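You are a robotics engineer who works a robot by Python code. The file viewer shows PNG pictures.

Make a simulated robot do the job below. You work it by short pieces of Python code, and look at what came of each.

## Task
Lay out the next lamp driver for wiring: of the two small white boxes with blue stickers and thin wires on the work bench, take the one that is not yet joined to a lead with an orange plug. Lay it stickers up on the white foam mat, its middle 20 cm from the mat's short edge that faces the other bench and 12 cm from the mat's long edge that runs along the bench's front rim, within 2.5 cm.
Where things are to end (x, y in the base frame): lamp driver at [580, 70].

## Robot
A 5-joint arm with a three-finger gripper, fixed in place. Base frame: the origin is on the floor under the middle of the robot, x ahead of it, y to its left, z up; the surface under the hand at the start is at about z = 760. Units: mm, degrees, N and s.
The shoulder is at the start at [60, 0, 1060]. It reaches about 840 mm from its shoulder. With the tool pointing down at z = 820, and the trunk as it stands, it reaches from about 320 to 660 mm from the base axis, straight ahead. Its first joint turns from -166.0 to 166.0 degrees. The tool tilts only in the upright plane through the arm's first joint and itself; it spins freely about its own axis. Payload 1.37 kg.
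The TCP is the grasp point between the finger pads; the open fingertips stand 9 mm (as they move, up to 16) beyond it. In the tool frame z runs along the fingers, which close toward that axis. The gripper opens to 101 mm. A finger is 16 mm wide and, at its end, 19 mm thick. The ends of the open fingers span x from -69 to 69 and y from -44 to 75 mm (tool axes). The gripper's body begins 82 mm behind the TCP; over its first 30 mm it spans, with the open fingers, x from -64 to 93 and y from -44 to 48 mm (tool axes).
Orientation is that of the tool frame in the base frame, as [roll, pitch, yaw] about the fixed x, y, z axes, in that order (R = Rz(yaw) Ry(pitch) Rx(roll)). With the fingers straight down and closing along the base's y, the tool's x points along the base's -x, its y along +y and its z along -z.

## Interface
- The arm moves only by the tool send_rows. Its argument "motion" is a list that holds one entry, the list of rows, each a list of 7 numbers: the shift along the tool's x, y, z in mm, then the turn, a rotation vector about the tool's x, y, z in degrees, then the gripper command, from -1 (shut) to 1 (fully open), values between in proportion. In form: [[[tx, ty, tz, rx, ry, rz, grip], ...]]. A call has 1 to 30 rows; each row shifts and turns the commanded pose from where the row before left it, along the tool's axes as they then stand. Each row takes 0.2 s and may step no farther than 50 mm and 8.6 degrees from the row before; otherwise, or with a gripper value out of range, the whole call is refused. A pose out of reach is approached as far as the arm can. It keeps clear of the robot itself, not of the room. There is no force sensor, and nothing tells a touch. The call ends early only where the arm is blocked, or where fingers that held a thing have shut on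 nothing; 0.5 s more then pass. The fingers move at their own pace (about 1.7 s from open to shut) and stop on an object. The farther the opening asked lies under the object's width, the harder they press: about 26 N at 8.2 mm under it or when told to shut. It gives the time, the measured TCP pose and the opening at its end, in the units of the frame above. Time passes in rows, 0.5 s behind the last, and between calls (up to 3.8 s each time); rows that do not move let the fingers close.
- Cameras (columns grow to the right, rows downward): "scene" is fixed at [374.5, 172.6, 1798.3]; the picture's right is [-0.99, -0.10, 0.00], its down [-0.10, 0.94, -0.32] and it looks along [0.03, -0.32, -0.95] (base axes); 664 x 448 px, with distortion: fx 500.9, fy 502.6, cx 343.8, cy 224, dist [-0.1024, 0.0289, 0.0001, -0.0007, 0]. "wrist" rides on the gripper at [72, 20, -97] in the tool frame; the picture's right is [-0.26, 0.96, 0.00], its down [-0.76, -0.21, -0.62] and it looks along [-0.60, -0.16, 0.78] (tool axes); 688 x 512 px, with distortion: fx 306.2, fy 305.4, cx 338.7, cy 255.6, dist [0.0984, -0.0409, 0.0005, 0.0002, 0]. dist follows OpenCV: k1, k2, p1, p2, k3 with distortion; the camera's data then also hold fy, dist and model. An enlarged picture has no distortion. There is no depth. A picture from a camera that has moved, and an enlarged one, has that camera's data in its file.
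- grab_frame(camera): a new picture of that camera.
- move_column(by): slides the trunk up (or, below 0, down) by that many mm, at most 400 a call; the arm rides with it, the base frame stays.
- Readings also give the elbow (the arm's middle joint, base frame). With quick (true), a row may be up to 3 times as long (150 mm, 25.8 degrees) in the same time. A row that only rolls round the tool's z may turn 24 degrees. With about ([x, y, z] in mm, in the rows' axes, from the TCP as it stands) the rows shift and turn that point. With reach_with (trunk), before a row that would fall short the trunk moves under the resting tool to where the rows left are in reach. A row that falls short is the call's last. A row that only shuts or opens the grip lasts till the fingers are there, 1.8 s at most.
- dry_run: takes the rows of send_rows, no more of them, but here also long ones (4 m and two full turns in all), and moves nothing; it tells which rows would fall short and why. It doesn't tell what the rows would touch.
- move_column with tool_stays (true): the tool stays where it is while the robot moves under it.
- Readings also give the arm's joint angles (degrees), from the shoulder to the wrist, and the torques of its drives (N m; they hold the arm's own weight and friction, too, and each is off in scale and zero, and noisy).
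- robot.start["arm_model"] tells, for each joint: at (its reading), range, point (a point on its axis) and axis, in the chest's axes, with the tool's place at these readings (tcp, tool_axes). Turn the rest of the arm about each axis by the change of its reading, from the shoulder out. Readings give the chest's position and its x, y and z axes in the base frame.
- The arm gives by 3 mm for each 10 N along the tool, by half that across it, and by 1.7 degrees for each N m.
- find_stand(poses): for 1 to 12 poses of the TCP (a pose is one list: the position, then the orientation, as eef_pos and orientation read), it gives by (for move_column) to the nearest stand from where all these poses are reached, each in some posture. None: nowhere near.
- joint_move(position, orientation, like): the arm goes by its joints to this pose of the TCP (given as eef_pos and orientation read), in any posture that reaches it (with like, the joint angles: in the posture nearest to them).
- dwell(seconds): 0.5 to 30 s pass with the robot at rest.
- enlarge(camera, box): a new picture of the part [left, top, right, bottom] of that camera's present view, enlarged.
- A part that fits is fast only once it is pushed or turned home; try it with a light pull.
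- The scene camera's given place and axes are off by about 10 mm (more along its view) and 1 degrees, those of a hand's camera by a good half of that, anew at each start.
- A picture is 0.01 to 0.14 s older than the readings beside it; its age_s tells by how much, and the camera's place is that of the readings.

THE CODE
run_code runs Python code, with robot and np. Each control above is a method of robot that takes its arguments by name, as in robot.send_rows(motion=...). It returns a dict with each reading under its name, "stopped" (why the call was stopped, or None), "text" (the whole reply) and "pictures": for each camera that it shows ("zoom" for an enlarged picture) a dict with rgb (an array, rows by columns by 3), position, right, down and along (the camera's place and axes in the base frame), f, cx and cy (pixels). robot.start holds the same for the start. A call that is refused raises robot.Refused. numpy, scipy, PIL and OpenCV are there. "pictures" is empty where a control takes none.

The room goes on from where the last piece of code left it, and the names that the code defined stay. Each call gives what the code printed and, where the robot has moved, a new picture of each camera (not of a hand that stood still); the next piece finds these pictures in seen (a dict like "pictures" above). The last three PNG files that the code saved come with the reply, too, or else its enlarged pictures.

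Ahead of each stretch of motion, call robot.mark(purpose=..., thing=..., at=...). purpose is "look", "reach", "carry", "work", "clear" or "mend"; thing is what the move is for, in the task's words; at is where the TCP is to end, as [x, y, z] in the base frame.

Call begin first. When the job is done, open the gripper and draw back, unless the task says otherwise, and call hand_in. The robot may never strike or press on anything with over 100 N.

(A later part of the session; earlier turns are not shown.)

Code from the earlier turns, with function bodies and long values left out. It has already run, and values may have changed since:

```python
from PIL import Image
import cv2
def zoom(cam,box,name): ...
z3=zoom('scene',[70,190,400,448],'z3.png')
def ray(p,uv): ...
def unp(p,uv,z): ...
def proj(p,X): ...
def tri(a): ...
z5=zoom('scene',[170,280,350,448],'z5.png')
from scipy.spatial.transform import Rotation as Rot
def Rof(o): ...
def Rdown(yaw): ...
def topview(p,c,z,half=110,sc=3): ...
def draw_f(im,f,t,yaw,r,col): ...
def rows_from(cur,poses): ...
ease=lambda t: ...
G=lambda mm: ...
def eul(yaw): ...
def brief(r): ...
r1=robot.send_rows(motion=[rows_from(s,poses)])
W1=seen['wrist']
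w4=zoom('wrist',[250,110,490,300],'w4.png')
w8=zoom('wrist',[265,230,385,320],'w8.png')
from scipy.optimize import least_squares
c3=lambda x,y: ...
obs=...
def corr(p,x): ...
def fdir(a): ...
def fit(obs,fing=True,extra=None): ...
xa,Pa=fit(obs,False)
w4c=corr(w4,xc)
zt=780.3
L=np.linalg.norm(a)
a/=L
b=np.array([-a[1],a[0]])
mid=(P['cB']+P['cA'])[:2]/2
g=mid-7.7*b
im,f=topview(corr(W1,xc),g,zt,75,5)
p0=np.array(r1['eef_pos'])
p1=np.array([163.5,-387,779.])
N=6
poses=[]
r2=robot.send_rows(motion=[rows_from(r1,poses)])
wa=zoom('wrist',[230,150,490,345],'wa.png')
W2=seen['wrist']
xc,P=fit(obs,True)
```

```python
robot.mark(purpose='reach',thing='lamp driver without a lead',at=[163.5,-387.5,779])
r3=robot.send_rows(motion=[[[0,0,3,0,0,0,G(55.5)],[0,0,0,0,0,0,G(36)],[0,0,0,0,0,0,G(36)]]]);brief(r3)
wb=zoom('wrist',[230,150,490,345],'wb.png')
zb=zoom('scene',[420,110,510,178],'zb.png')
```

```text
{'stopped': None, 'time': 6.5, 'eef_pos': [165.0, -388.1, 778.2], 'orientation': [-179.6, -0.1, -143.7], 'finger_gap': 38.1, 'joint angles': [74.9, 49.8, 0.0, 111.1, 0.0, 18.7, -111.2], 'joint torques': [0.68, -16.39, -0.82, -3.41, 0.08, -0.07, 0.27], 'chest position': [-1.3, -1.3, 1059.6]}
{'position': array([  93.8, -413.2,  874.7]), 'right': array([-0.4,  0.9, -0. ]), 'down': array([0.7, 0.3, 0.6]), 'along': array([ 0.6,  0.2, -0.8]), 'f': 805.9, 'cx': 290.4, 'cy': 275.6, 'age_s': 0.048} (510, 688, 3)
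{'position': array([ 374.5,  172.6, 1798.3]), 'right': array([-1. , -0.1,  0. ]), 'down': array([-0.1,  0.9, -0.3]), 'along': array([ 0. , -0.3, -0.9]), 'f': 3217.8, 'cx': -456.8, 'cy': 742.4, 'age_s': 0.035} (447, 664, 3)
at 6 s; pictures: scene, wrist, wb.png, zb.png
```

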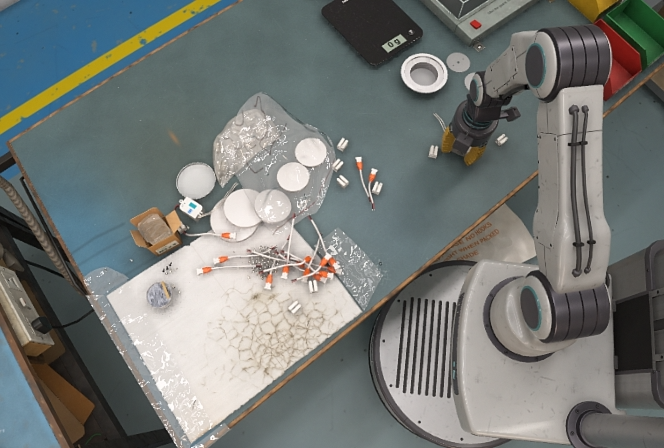

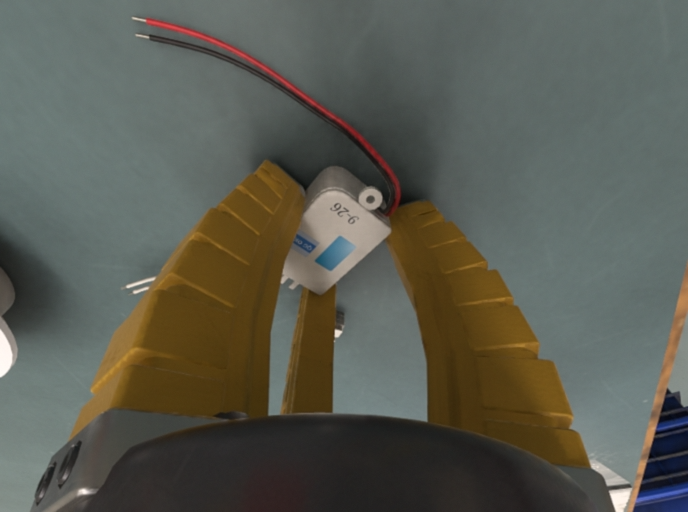

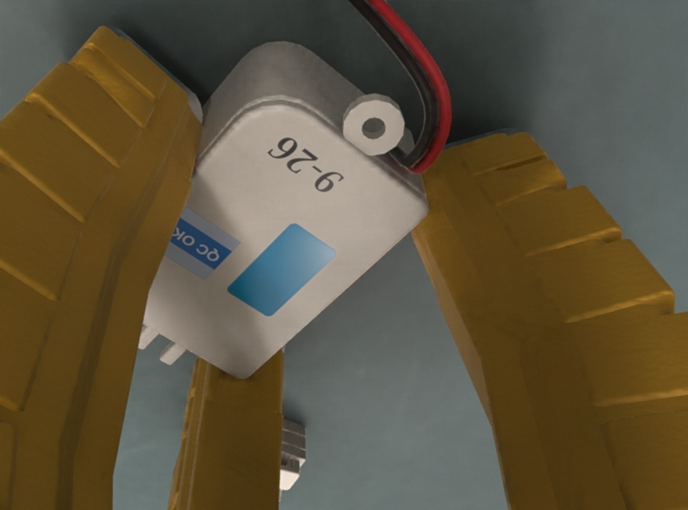

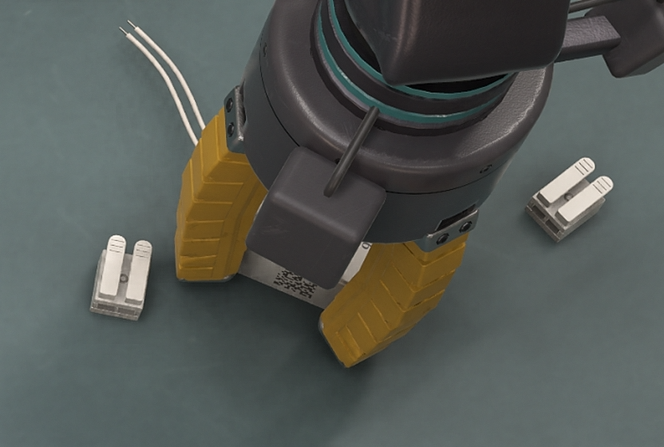

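```python
W3=seen['wrist']
wbc=corr(wb,xc)
uvb=dict(hole=(374,128),st1=(294,221),st2=(339,254),st3=(271,318),st4=(226,289),cA=(432,212),cB=(244,380))
def boxpose(pc,uvs,x0=None):
    C=np.array([*(P['cA']+P['cB'])[:2]/2-15.7*b,P['st1'][2]-12])
    def res(x):
        R=Rot.from_rotvec(x[3:],degrees=True).as_matrix()
        return np.concatenate([proj(pc,x[:3]+R@(P[n]-C))-uv for n,uv in uvs.items()])
    o=least_squares(res,np.r_[C,0,0,0] if x0 is None else x0);return o.x,C,np.abs(o.fun).max()
bx,C0,e=boxpose(wbc,uvb);print(bx,C0,e)
for n,uv in uvb.items(): print(n,unp(wbc,uv,P[n][2]),P[n])
im,f=topview(corr(W3,xc),g,782.8,75,5)
draw_f(im,f,np.array([163.6,-387.5]),36.3,20.5,(255,0,0))
Image.fromarray(im).save('top.png')
for xx in (xa,xc):
  for zm in (760,763):
    A=unp(corr(z5,xx),(150,431),zm);B=unp(corr(z5,xx),(603,82),zm);D=unp(corr(z3,xx),(119,180),zm)
    u=(B-A)/np.linalg.norm(B-A);v=(D-A)/np.linalg.norm(D-A);print(A,B,D,np.linalg.norm(B-A),np.linalg.norm(D-A),u@v,'goal',A+200*u+120*v)
```

```text
[ 159.3 -394.6  768.6    1.5   -0.1    5. ] [ 160.8 -395.7  770.9] 1.0429124415337583
hole [ 133.3 -386.5  781.6] [ 136.8 -384.5  781.6]
st1 [ 150.2 -391.4  782.9] [ 153.5 -391.1  782.9]
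st2 [ 153.2 -383.2  783. ] [ 156.9 -383.1  783. ]
st3 [ 168.3 -388.4  783.2] [ 172.2 -389.8  783.2]
st4 [ 165.6 -396.7  782.9] [ 168.7 -397.8  782.9]
cA [ 142.1 -373.6  782.4] [ 146.5 -372.3  782.4]
cB [ 183.6 -387.8  782.4] [ 187.8 -390.3  782.4]
[648.3 288.1 760. ] [346.8  -1.1 760. ] [881.4  31.  760. ] 417.7378202939719 347.0184953254988 0.028076558554006537 goal [584.5  60.7 760. ]
[647.5 287.7 763. ] [346.9  -0.6 763. ] [879.9  31.4 763. ] 416.50780702272084 345.9967124418721 0.028076558554006315 goal [583.7  60.3 763. ]
[648.1 284.6 760. ] [346.8  -2.7 760. ] [878.5  28.  760. ] 416.28714151205355 344.9113938941672 0.029818252405373852 goal [583.5  57.3 760. ]
[647.3 284.2 763. ] [346.9  -2.2 763. ] [877.1  28.4 763. ] 415.0579736401836 343.89297664861726 0.029818252405373908 goal [582.7  56.9 763. ]
at 6 s; pictures: top.png
```

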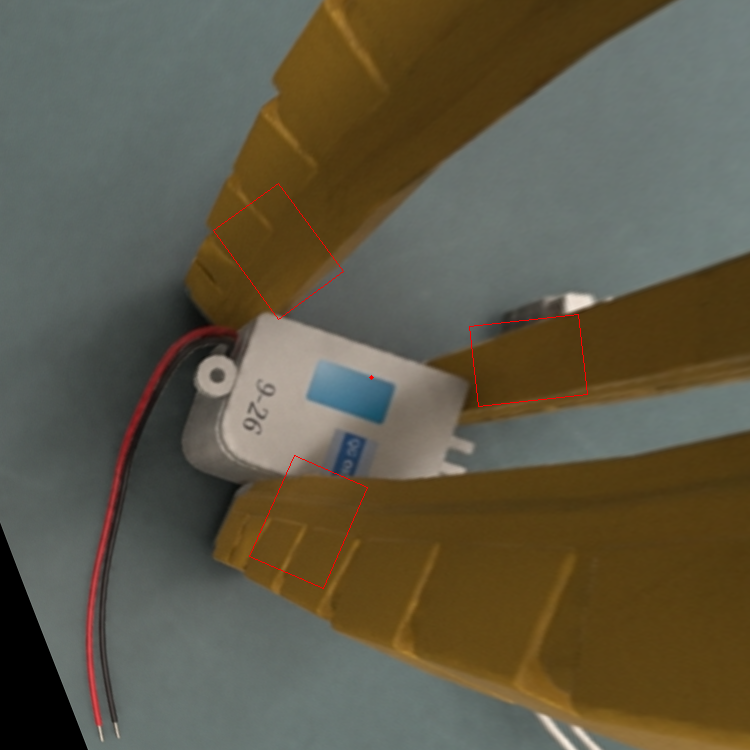

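```python
robot.mark(purpose='carry',thing='lamp driver',at=[578,72,783])
N=5;rows=[[0,0,0,0,0,0,G(32.5)]]+[[0,0,-55*(ease(i/N)-ease((i-1)/N)),0,0,0,G(32.5)] for i in range(1,N+1)]
r4=robot.send_rows(motion=[rows]);brief(r4)
wc=zoom('wrist',[230,150,490,345],'wc.png')
zc=zoom('scene',[420,95,520,170],'zc.png')
```

```text
{'stopped': None, 'time': 8.0, 'eef_pos': [164.3, -386.9, 833.1], 'orientation': [-179.6, -0.1, -143.7], 'finger_gap': 34.4, 'joint angles': [74.9, 41.6, 0.0, 112.0, 0.0, 25.9, -111.2], 'joint torques': [0.25, -16.35, -0.95, -4.53, 0.08, -0.09, 0.19], 'chest position': [-1.3, -1.3, 1059.7]}
{'position': array([  93.5, -411. ,  930.1]), 'right': array([-0.4,  0.9, -0. ]), 'down': array([0.7, 0.3, 0.6]), 'along': array([ 0.6,  0.2, -0.8]), 'f': 805.9, 'cx': 290.4, 'cy': 275.6, 'age_s': 0.035} (510, 688, 3)
{'position': array([ 374.5,  172.6, 1798.3]), 'right': array([-1. , -0.1,  0. ]), 'down': array([-0.1,  0.9, -0.3]), 'along': array([ 0. , -0.3, -0.9]), 'f': 2904.5, 'cx': -411.0, 'cy': 760.1, 'age_s': 0.022} (447, 664, 3)
at 8 s; pictures: scene, wrist, wc.png, zc.png
```

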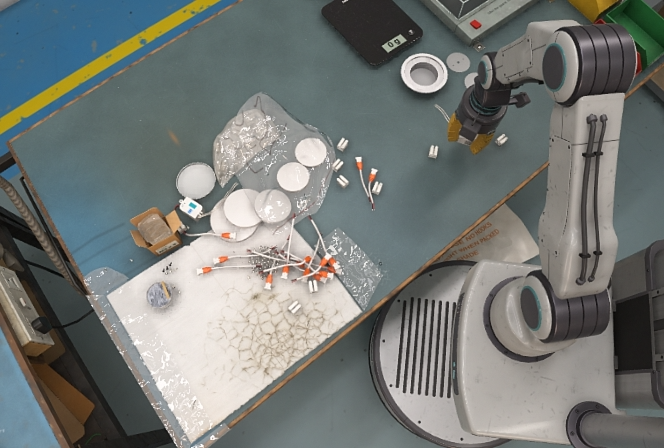

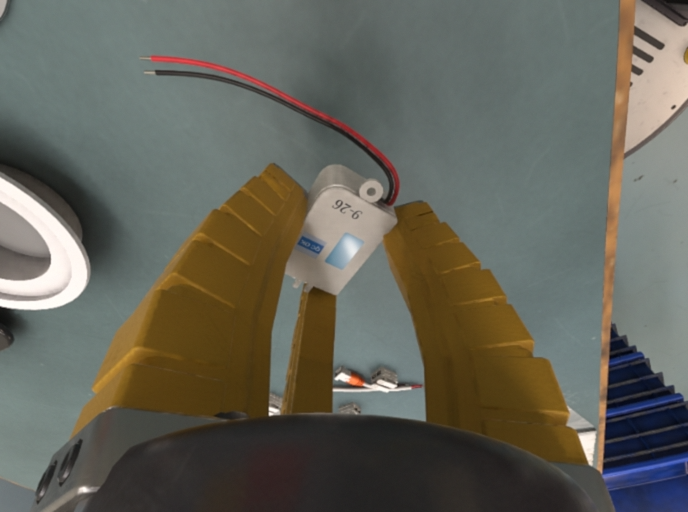

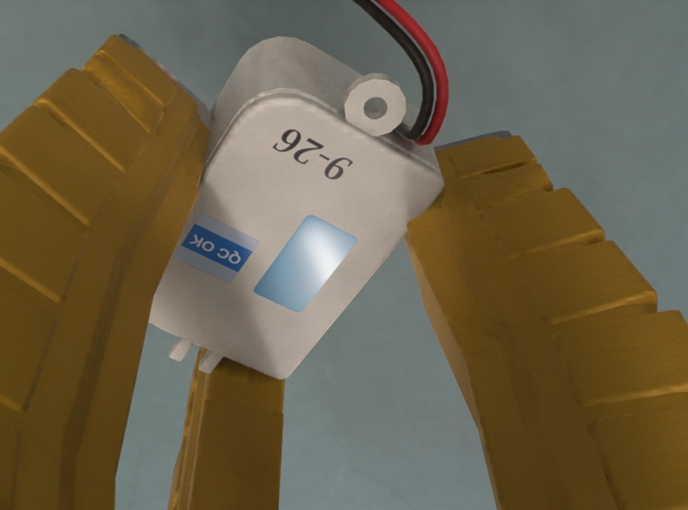

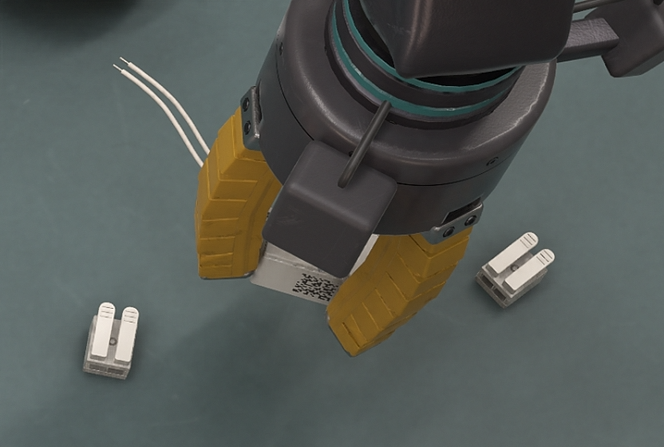

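```python
W4=seen['wrist']
uvc=dict(hole=(375.5,108),st1=(307,212),st2=(359,238),st3=(301,314),st4=(252,291),cA=(446,186),cB=(285,381))
bx4,_,e=boxpose(corr(wc,xc),uvc,np.r_[C0+[0,0,55],0,0,10]);print(bx4,e)
r5=robot.dwell(seconds=0.5);brief(r5)
wd=zoom('wrist',[230,150,490,345],'wd.png')
def track(p,q,uvs):
    A=cv2.cvtColor(p['rgb'],cv2.COLOR_RGB2GRAY);B=cv2.cvtColor(q['rgb'],cv2.COLOR_RGB2GRAY)
    pts=np.array(list(uvs.values()),np.float32).reshape(-1,1,2)
    o,_,_=cv2.calcOpticalFlowPyrLK(A,B,pts,None,winSize=(25,25));return {n:o[i,0] for i,n in enumerate(uvs)}
t=track(wc,wd,uvc);print({n:np.round(t[n]-uvc[n],2).tolist() for n in t})
```

```text
[ 157.7 -389.7  823.8    1.    -1.4   13.2] 1.5288118475951364
{'stopped': None, 'time': 8.5, 'eef_pos': [164.2, -387.2, 832.8], 'orientation': [-179.6, -0.1, -143.7], 'finger_gap': 34.4, 'joint angles': [74.9, 41.7, 0.0, 112.0, 0.0, 25.9, -111.2], 'joint torques': [0.17, -16.3, -0.9, -4.11, 0.03, -0.19, 0.21], 'chest position': [-1.3, -1.3, 1059.7]}
{'position': array([  93.4, -411.2,  929.8]), 'right': array([-0.4,  0.9, -0. ]), 'down': array([0.7, 0.3, 0.6]), 'along': array([ 0.6,  0.2, -0.8]), 'f': 805.9, 'cx': 290.4, 'cy': 275.6, 'age_s': 0.046} (510, 688, 3)
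{'hole': [-0.02, 0.02], 'st1': [0.05, 0.01], 'st2': [-93.42, -42.64], 'st3': [420.68, 37.03], 'st4': [0.41, -0.1], 'cA': [-2.02, 0.92], 'cB': [0.85, -1.12]}
at 9 s; pictures: scene, wrist, wd.png
```

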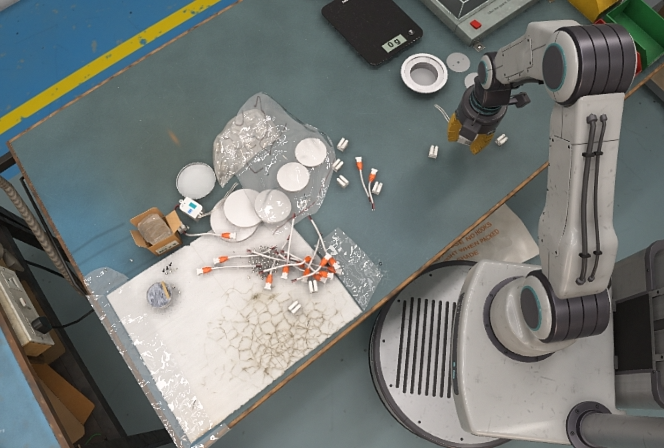

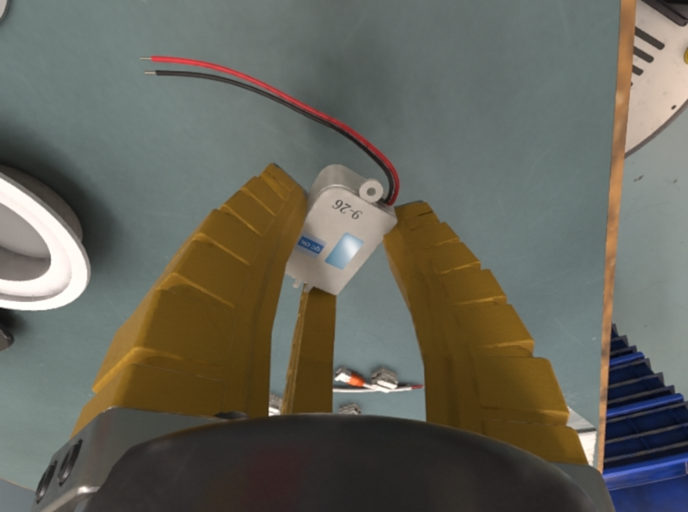

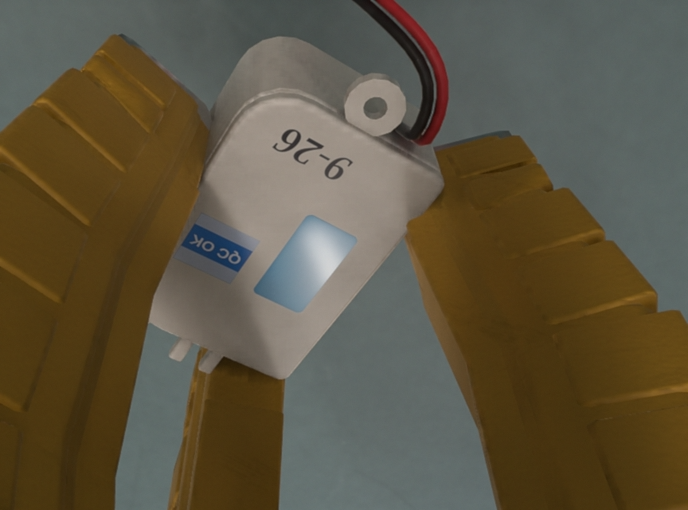

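```python
cmd=dict(eef_pos=[162.9,-386.3,834.2],orientation=eul(36.4))
p0=np.array(cmd['eef_pos']);p1=np.array([582.,71,820]);N=24;poses=[]
for i in range(1,N+1):
    t=i/N;q=p0+(p1-p0)*ease(min(1,t*1.04));q[2]+=55*np.sin(np.pi*t)**.9 if i<N else 0
    poses.append((q,36.4+53.6*ease(t),G(32.5)))
rows=rows_from(cmd,poses);d=robot.dry_run(motion=[rows])['text'];print(d)
if 'every row is in reach' in d:
    robot.mark(purpose='carry',thing='lamp driver',at=[582,71,784])
    r6=robot.send_rows(motion=[rows]);brief(r6);cmd=dict(eef_pos=p1.tolist(),orientation=eul(90))
    we=zoom('wrist',[230,150,490,345],'we.png')
    wf=zoom('wrist',[170,0,520,260],'wf.png')
    ze=zoom('scene',[170,280,350,448],'ze.png')
```

```text
every row is in reach
{'stopped': None, 'time': 14.5, 'eef_pos': [584.7, 71.1, 815.7], 'orientation': [-179.7, -0.1, -90.3], 'finger_gap': 34.4, 'joint angles': [-7.5, 59.3, 0.0, 72.7, 0.0, 47.8, -82.2], 'joint torques': [-0.71, -20.74, -0.85, -5.64, 0.08, -0.24, 0.25], 'chest position': [1.4, -1.0, 1060.2]}
{'position': array([563.8,  -2.4, 913.6]), 'right': array([-1. ,  0.3, -0. ]), 'down': array([0.2, 0.8, 0.6]), 'along': array([ 0.2,  0.6, -0.8]), 'f': 805.9, 'cx': 290.4, 'cy': 275.6, 'age_s': 0.05} (510, 688, 3)
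{'position': array([563.8,  -2.4, 913.6]), 'right': array([-1. ,  0.3, -0. ]), 'down': array([0.2, 0.8, 0.6]), 'along': array([ 0.2,  0.6, -0.8]), 'f': 618.0, 'cx': 332.1, 'cy': 497.7, 'age_s': 0.05} (510, 688, 3)
{'position': array([ 374.5,  172.6, 1798.3]), 'right': array([-1. , -0.1,  0. ]), 'down': array([-0.1,  0.9, -0.3]), 'along': array([ 0. , -0.3, -0.9]), 'f': 1283.2, 'cx': 553.3, 'cy': -143.3, 'age_s': 0.037} (447, 664, 3)
at 15 s; pictures: scene, wrist, we.png, wf.png, ze.png
```

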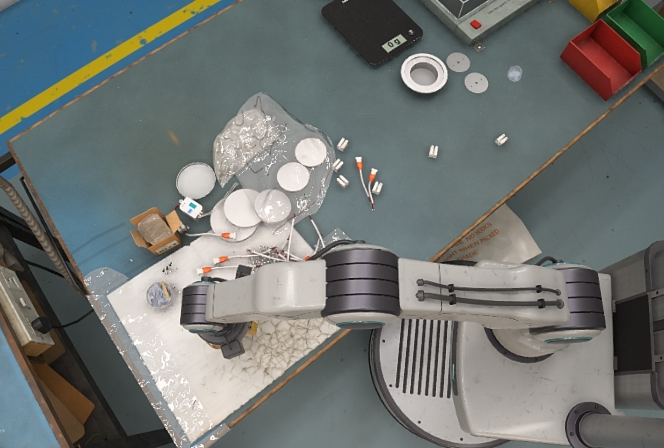

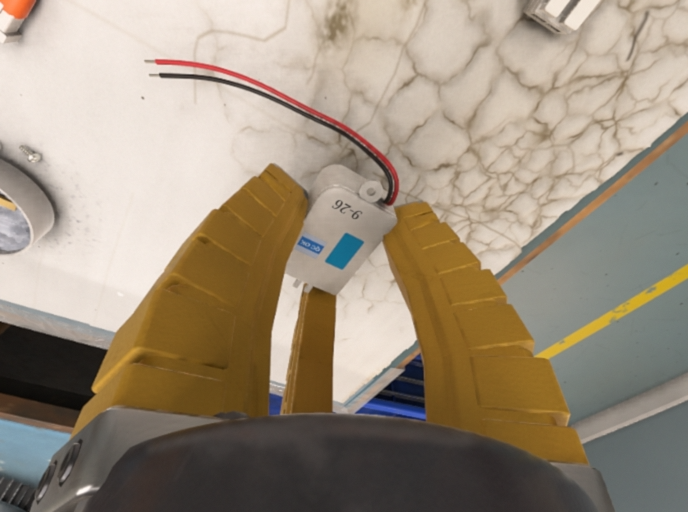

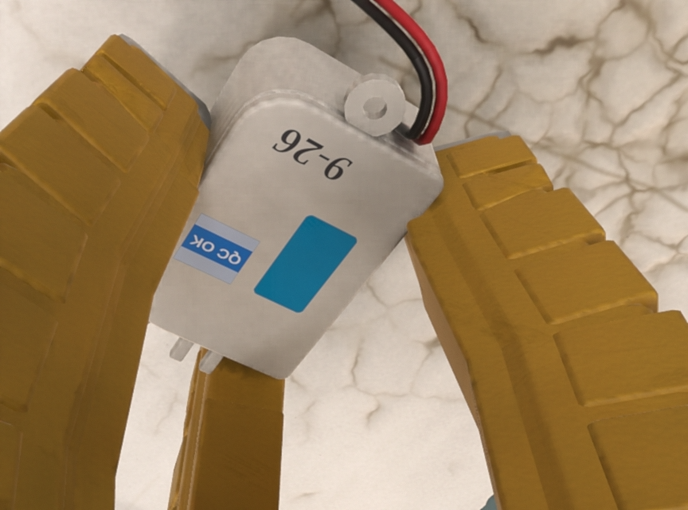

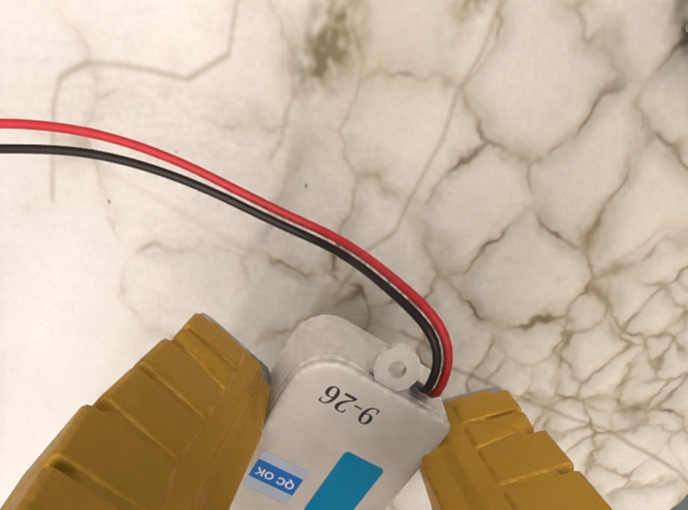

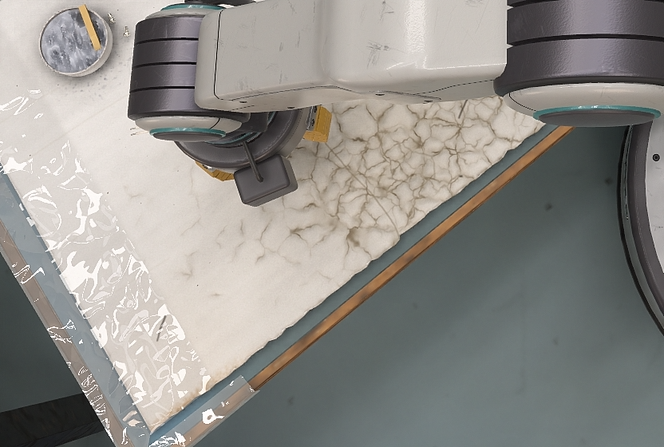

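```python
W6=seen['wrist'];cc=np.array([600.,80]);H=220;SC=1.6
ia,fa=topview(corr(z5,xc),cc,761,H,SC);ib,fb=topview(corr(W6,xc),cc,761,H,SC)
Image.fromarray(np.hstack([ia,ib])).save('tops.png')
ga=cv2.cvtColor(ia,cv2.COLOR_RGB2GRAY).astype(np.float32);gb=cv2.GaussianBlur(cv2.cvtColor(ib,cv2.COLOR_RGB2GRAY).astype(np.float32),(0,0),.6)
ga-=cv2.GaussianBlur(ga,(0,0),6);gb-=cv2.GaussianBlur(gb,(0,0),6)
inv=lambda u,v:np.array([cc[0]-H+u/SC,cc[1]+H-v/SC,761])
ms=[];h=18;m=30
for v in range(60,640,28):
  for u in range(60,640,28):
    T=ga[v-h:v+h+1,u-h:u+h+1]
    if T.std()<2.5: continue
    Rr=cv2.matchTemplate(gb[v-h-m:v+h+m+1,u-h-m:u+h+m+1],T,cv2.TM_CCOEFF_NORMED);_,mx,_,l=cv2.minMaxLoc(Rr)
    if mx>.75 and ia[v-h:v+h,u-h:u+h].mean()>170:
        ms.append((inv(u,v),inv(u+l[0]-m,v+l[1]-m),mx));print(ms[-1][0][:2],(ms[-1][1]-ms[-1][0])[:2],round(mx,2))
```

```text
[610. 245.] [-2.5  6.2] 0.75
[592.5 227.5] [-3.1  5.6] 0.87
[610.  227.5] [-1.9  7.5] 0.88
[575. 210.] [-1.2  6.9] 0.86
[592.5 210. ] [ 5.6 15. ] 0.94
[575.  192.5] [ 8.1 16.2] 0.87
[592.5 157.5] [-3.1  6.9] 0.89
[487.5 122.5] [-1.9  5.6] 0.88
[470. 105.] [-1.9  5.6] 0.89
[487.5 105. ] [-2.5  5.6] 0.9
[505. 105.] [-2.5  5.6] 0.9
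[452.5  87.5] [-1.9  5.6] 0.87
[470.   87.5] [-2.5  5.6] 0.89
[487.5  87.5] [-2.5  5.6] 0.89
[505.   87.5] [-2.5  6.2] 0.89
[522.5  87.5] [-3.1  6.2] 0.82
[452.5  70. ] [-1.9  5.6] 0.88
[470.  70.] [-2.5  6.2] 0.9
[487.5  70. ] [-2.5  6.2] 0.91
[505.  70.] [-2.5  6.2] 0.9
[522.5  70. ] [-2.5  6.2] 0.92
[540.  70.] [-3.1  6.2] 0.81
[452.5  52.5] [-1.9  6.2] 0.88
[470.   52.5] [-2.5  6.2] 0.92
[487.5  52.5] [-2.5  6.2] 0.93
[505.   52.5] [-2.5  6.2] 0.93
[522.5  52.5] [-2.5  6.2] 0.93
[540.   52.5] [-3.1  5.6] 0.9
[732.5  52.5] [-3.1  6.9] 0.82
[750.   52.5] [-2.5  6.9] 0.86
[452.5  35. ] [-2.5  6.2] 0.78
[470.  35.] [-2.5  6.2] 0.9
[487.5  35. ] [-2.5  6.2] 0.93
[505.  35.] [-2.5  6.2] 0.94
[522.5  35. ] [-3.1  6.2] 0.92
[540.  35.] [-3.1  6.2] 0.91
[715.  35.] [-3.1  6.9] 0.8
[732.5  35. ] [0.  8.1] 0.81
[505.   17.5] [-3.1  6.9] 0.77
[522.5  17.5] [-3.1  6.2] 0.93
[540.   17.5] [-3.1  6.2] 0.93
[557.5  17.5] [-3.8  6.2] 0.87
[627.5  17.5] [-3.1  6.9] 0.79
[715.   17.5] [-3.1  6.9] 0.78
[470.   0.] [  3.8 -16.9] 0.99
[575.   0.] [-3.1  6.9] 0.89
[662.5   0. ] [-3.1  6.9] 0.76
[715.   0.] [-3.1  6.2] 0.77
[452.5 -17.5] [18.1  1.9] 0.9
[470.  -17.5] [-3.8  1.9] 1.0
[487.5 -17.5] [-13.1   1.9] 1.0
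[540.  -17.5] [-18.1 -11.9] 1.0
[662.5 -17.5] [18.8  1.2] 0.75
[680.  -17.5] [-5.  -2.5] 0.92
[697.5 -17.5] [-15.6  -1.9] 0.82
[470. -35.] [ 6.2 18.8] 1.0
[487.5 -35. ] [-18.8  17.5] 1.0
[505. -35.] [-6.9  0. ] 1.0
[522.5 -35. ] [12.5  1.2] 1.0
[540. -35.] [ -6.9 -16.2] 1.0
[557.5 -35. ] [-13.8  -1.2] 1.0
[575. -35.] [  3.1 -15.6] 1.0
at 15 s; pictures: tops.png
```

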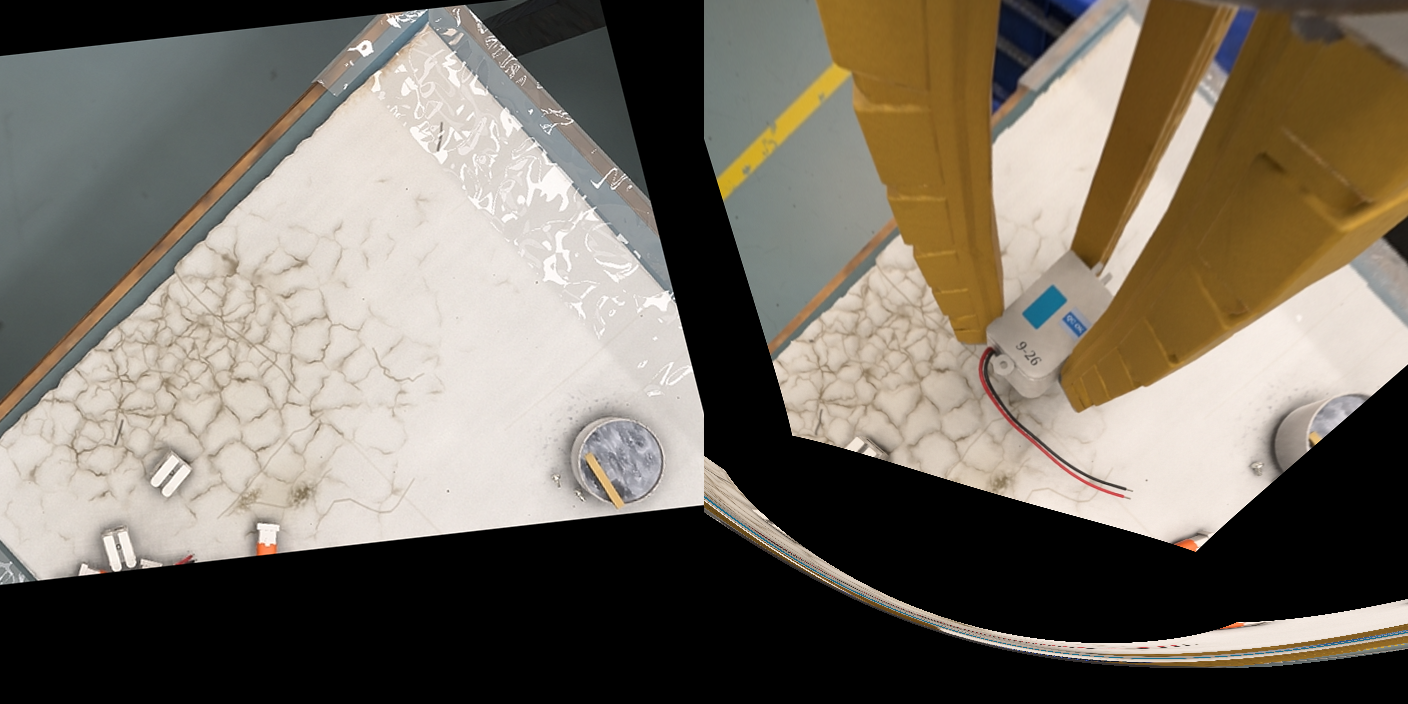

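```python
bx6,_,e=boxpose(corr(we,xc),uvc,np.r_[583,64,807,0,0,66]);print(bx6,e)
dxy=np.array([580.3,66])-bx6[:2];print(dxy);assert np.linalg.norm(dxy)<10
p0=np.array(cmd['eef_pos']);p1=p0+np.r_[dxy,-35.7];N=7
poses=[(p0+(p1-p0)*np.array([ease(min(1,i/5))]*2+[ease((i/N)**.8)]),90,G(32.5)) for i in range(1,N+1)]
robot.mark(purpose='carry',thing='lamp driver',at=[float(584+dxy[0]),float(71+dxy[1]),780])
r7=robot.send_rows(motion=[rows_from(cmd,poses)]);brief(r7);cmd=dict(eef_pos=p1.tolist(),orientation=eul(90))
wg=zoom('wrist',[230,150,490,345],'wg.png')
```

```text
[584.8  62.2 807.4   1.9  -0.8  66.5] 1.5284472006627539
[-4.5  3.8]
{'stopped': None, 'time': 16.2, 'eef_pos': [578.2, 74.9, 784.9], 'orientation': [179.9, 0.1, -90.3], 'finger_gap': 35.5, 'joint angles': [-8.0, 62.6, 0.0, 73.5, 0.0, 43.9, -81.7], 'joint torques': [0.61, -18.19, -0.89, -5.49, 0.09, -0.38, 0.21], 'chest position': [0.9, -0.9, 1060.3]}
{'position': array([559.2,   2.4, 880. ]), 'right': array([-1. ,  0.3, -0. ]), 'down': array([0.2, 0.8, 0.6]), 'along': array([ 0.2,  0.6, -0.8]), 'f': 805.9, 'cx': 290.4, 'cy': 275.6, 'age_s': 0.054} (510, 688, 3)
at 16 s; pictures: scene, wrist, wg.png
```

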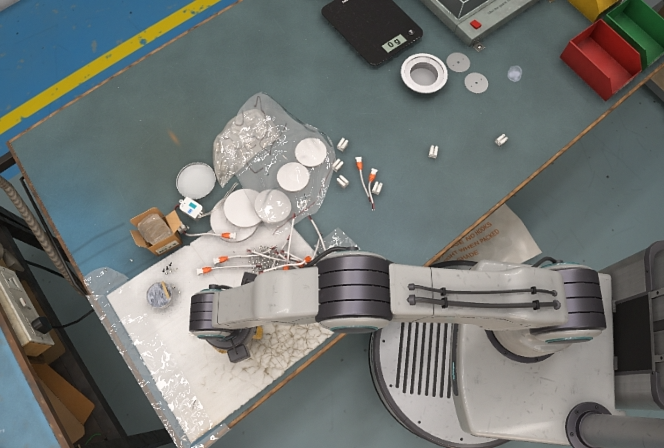

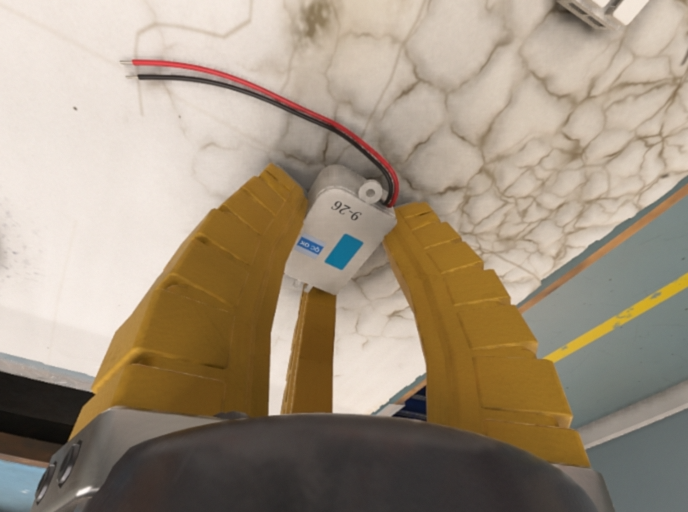

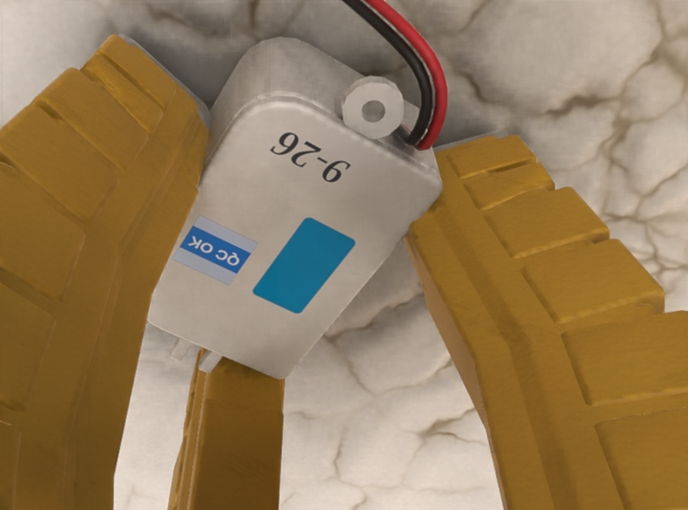

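```python
p0=np.array(cmd['eef_pos']);p1=np.array([545.,0,940]);N=10
poses=[(p0,90,G(62))]
for i in range(1,N+1):
    t=i/N;k=ease(max(0,(t-.3)/.7));poses.append((p0+(p1-p0)*np.array([k,k,ease(t)]),90-8*k,G(62)+(1-G(62))*min(1,max(0,(t-.3)/.5))))
rows=rows_from(cmd,poses);rows[0][:6]=[0]*6
robot.mark(purpose='clear',thing='lamp driver',at=p1.tolist())
r8=robot.send_rows(motion=[rows]);brief(r8)
zf=zoom('scene',[70,190,400,448],'zf.png')
zg=zoom('scene',[195,285,315,375],'zg.png')
zh=zoom('scene',[170,280,350,448],'zh.png')
```

```text
{'stopped': None, 'time': 19.8, 'eef_pos': [547.4, -1.7, 939.5], 'orientation': [180.0, 0.1, -97.8], 'finger_gap': 98.5, 'joint angles': [0.3, 41.2, 0.0, 82.7, 0.0, 56.1, -82.5], 'joint torques': [-0.27, -17.92, -1.1, -7.08, 0.04, -0.09, 0.21], 'chest position': [1.2, -1.2, 1060.2]}
{'position': array([ 374.5,  172.6, 1798.3]), 'right': array([-1. , -0.1,  0. ]), 'down': array([-0.1,  0.9, -0.3]), 'along': array([ 0. , -0.3, -0.9]), 'f': 832.5, 'cx': 522.6, 'cy': 57.8, 'age_s': 0.033} (447, 664, 3)
{'position': array([ 374.5,  172.6, 1798.3]), 'right': array([-1. , -0.1,  0. ]), 'down': array([-0.1,  0.9, -0.3]), 'along': array([ 0. , -0.3, -0.9]), 'f': 2426.4, 'cx': 768.4, 'cy': -295.2, 'age_s': 0.033} (447, 664, 3)
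{'position': array([ 374.5,  172.6, 1798.3]), 'right': array([-1. , -0.1,  0. ]), 'down': array([-0.1,  0.9, -0.3]), 'along': array([ 0. , -0.3, -0.9]), 'f': 1283.2, 'cx': 553.3, 'cy': -143.3, 'age_s': 0.033} (447, 664, 3)
at 20 s; pictures: scene, wrist, zf.png, zg.png, zh.png
```

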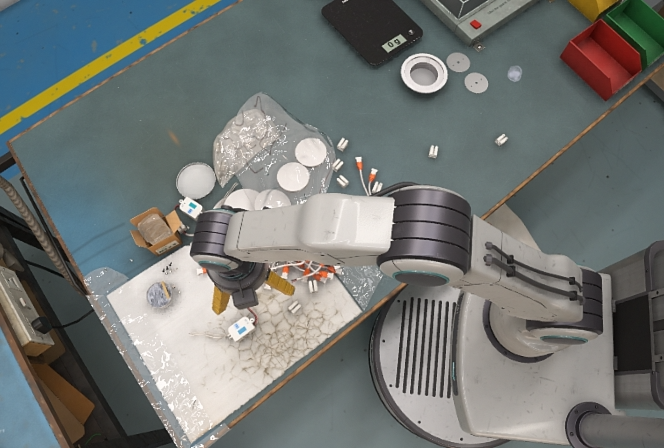

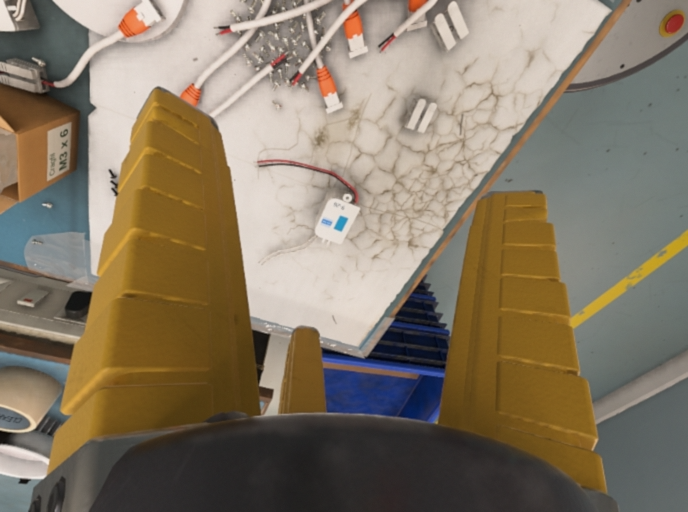

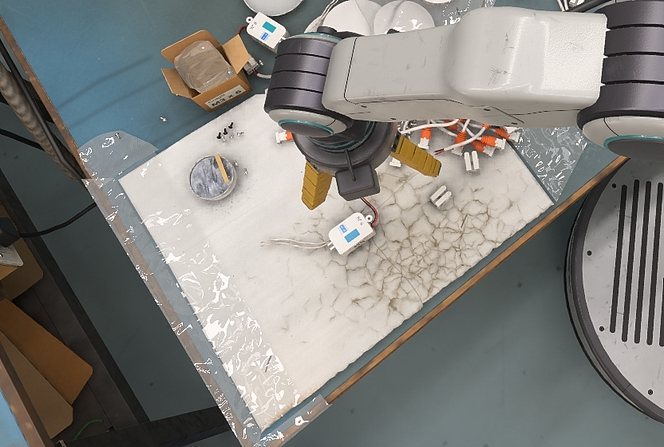

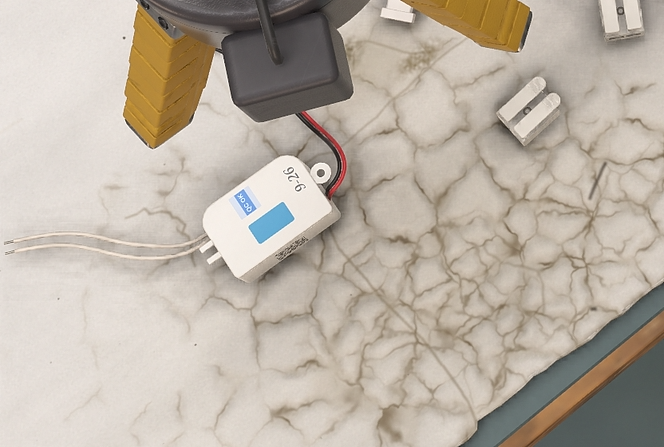

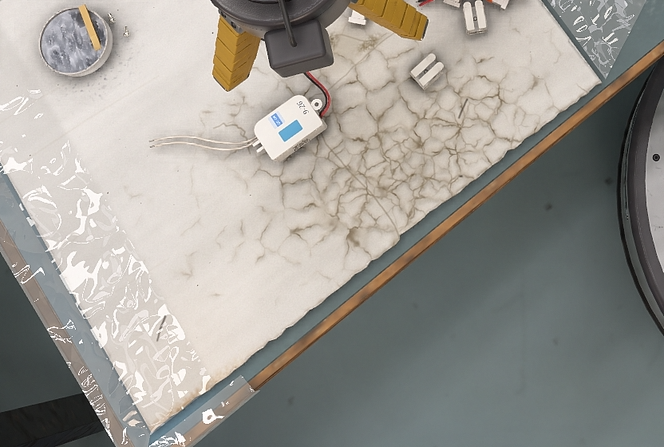

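```python
zhc=corr(zh,xc);W8=corr(seen['wrist'],xc)
def dist(c,p,q):
    d=(q-p)[:2]/np.linalg.norm((q-p)[:2]);v=(c-p)[:2];return abs(d[0]*v[1]-d[1]*v[0])
c=unp(zhc,(287.5,127),785);A=unp(zhc,(150,431),762);B=unp(zhc,(603,82),762);D=unp(corr(zf,xc),(119,180),762)
print('scene',c,'short',dist(c,A,D),'long',dist(c,A,B))
c=unp(W8,(337.5,221.5),785);A=unp(W8,(359,346),762);B=unp(W8,(612,10),762);D=unp(W8,(91,273),762)
print('wrist',c,'short',dist(c,A,D),'long',dist(c,A,B))
```

```text
scene [582.4  61.9 785. ] short 197.10077981966364 long 115.9826162376318
wrist [579.   67.1 785. ] short 193.68279824488417 long 113.99542937672044
at 20 s; pictures: none, as the robot has not moved
```

Request:
hand_in()

```text
Handed in.
```

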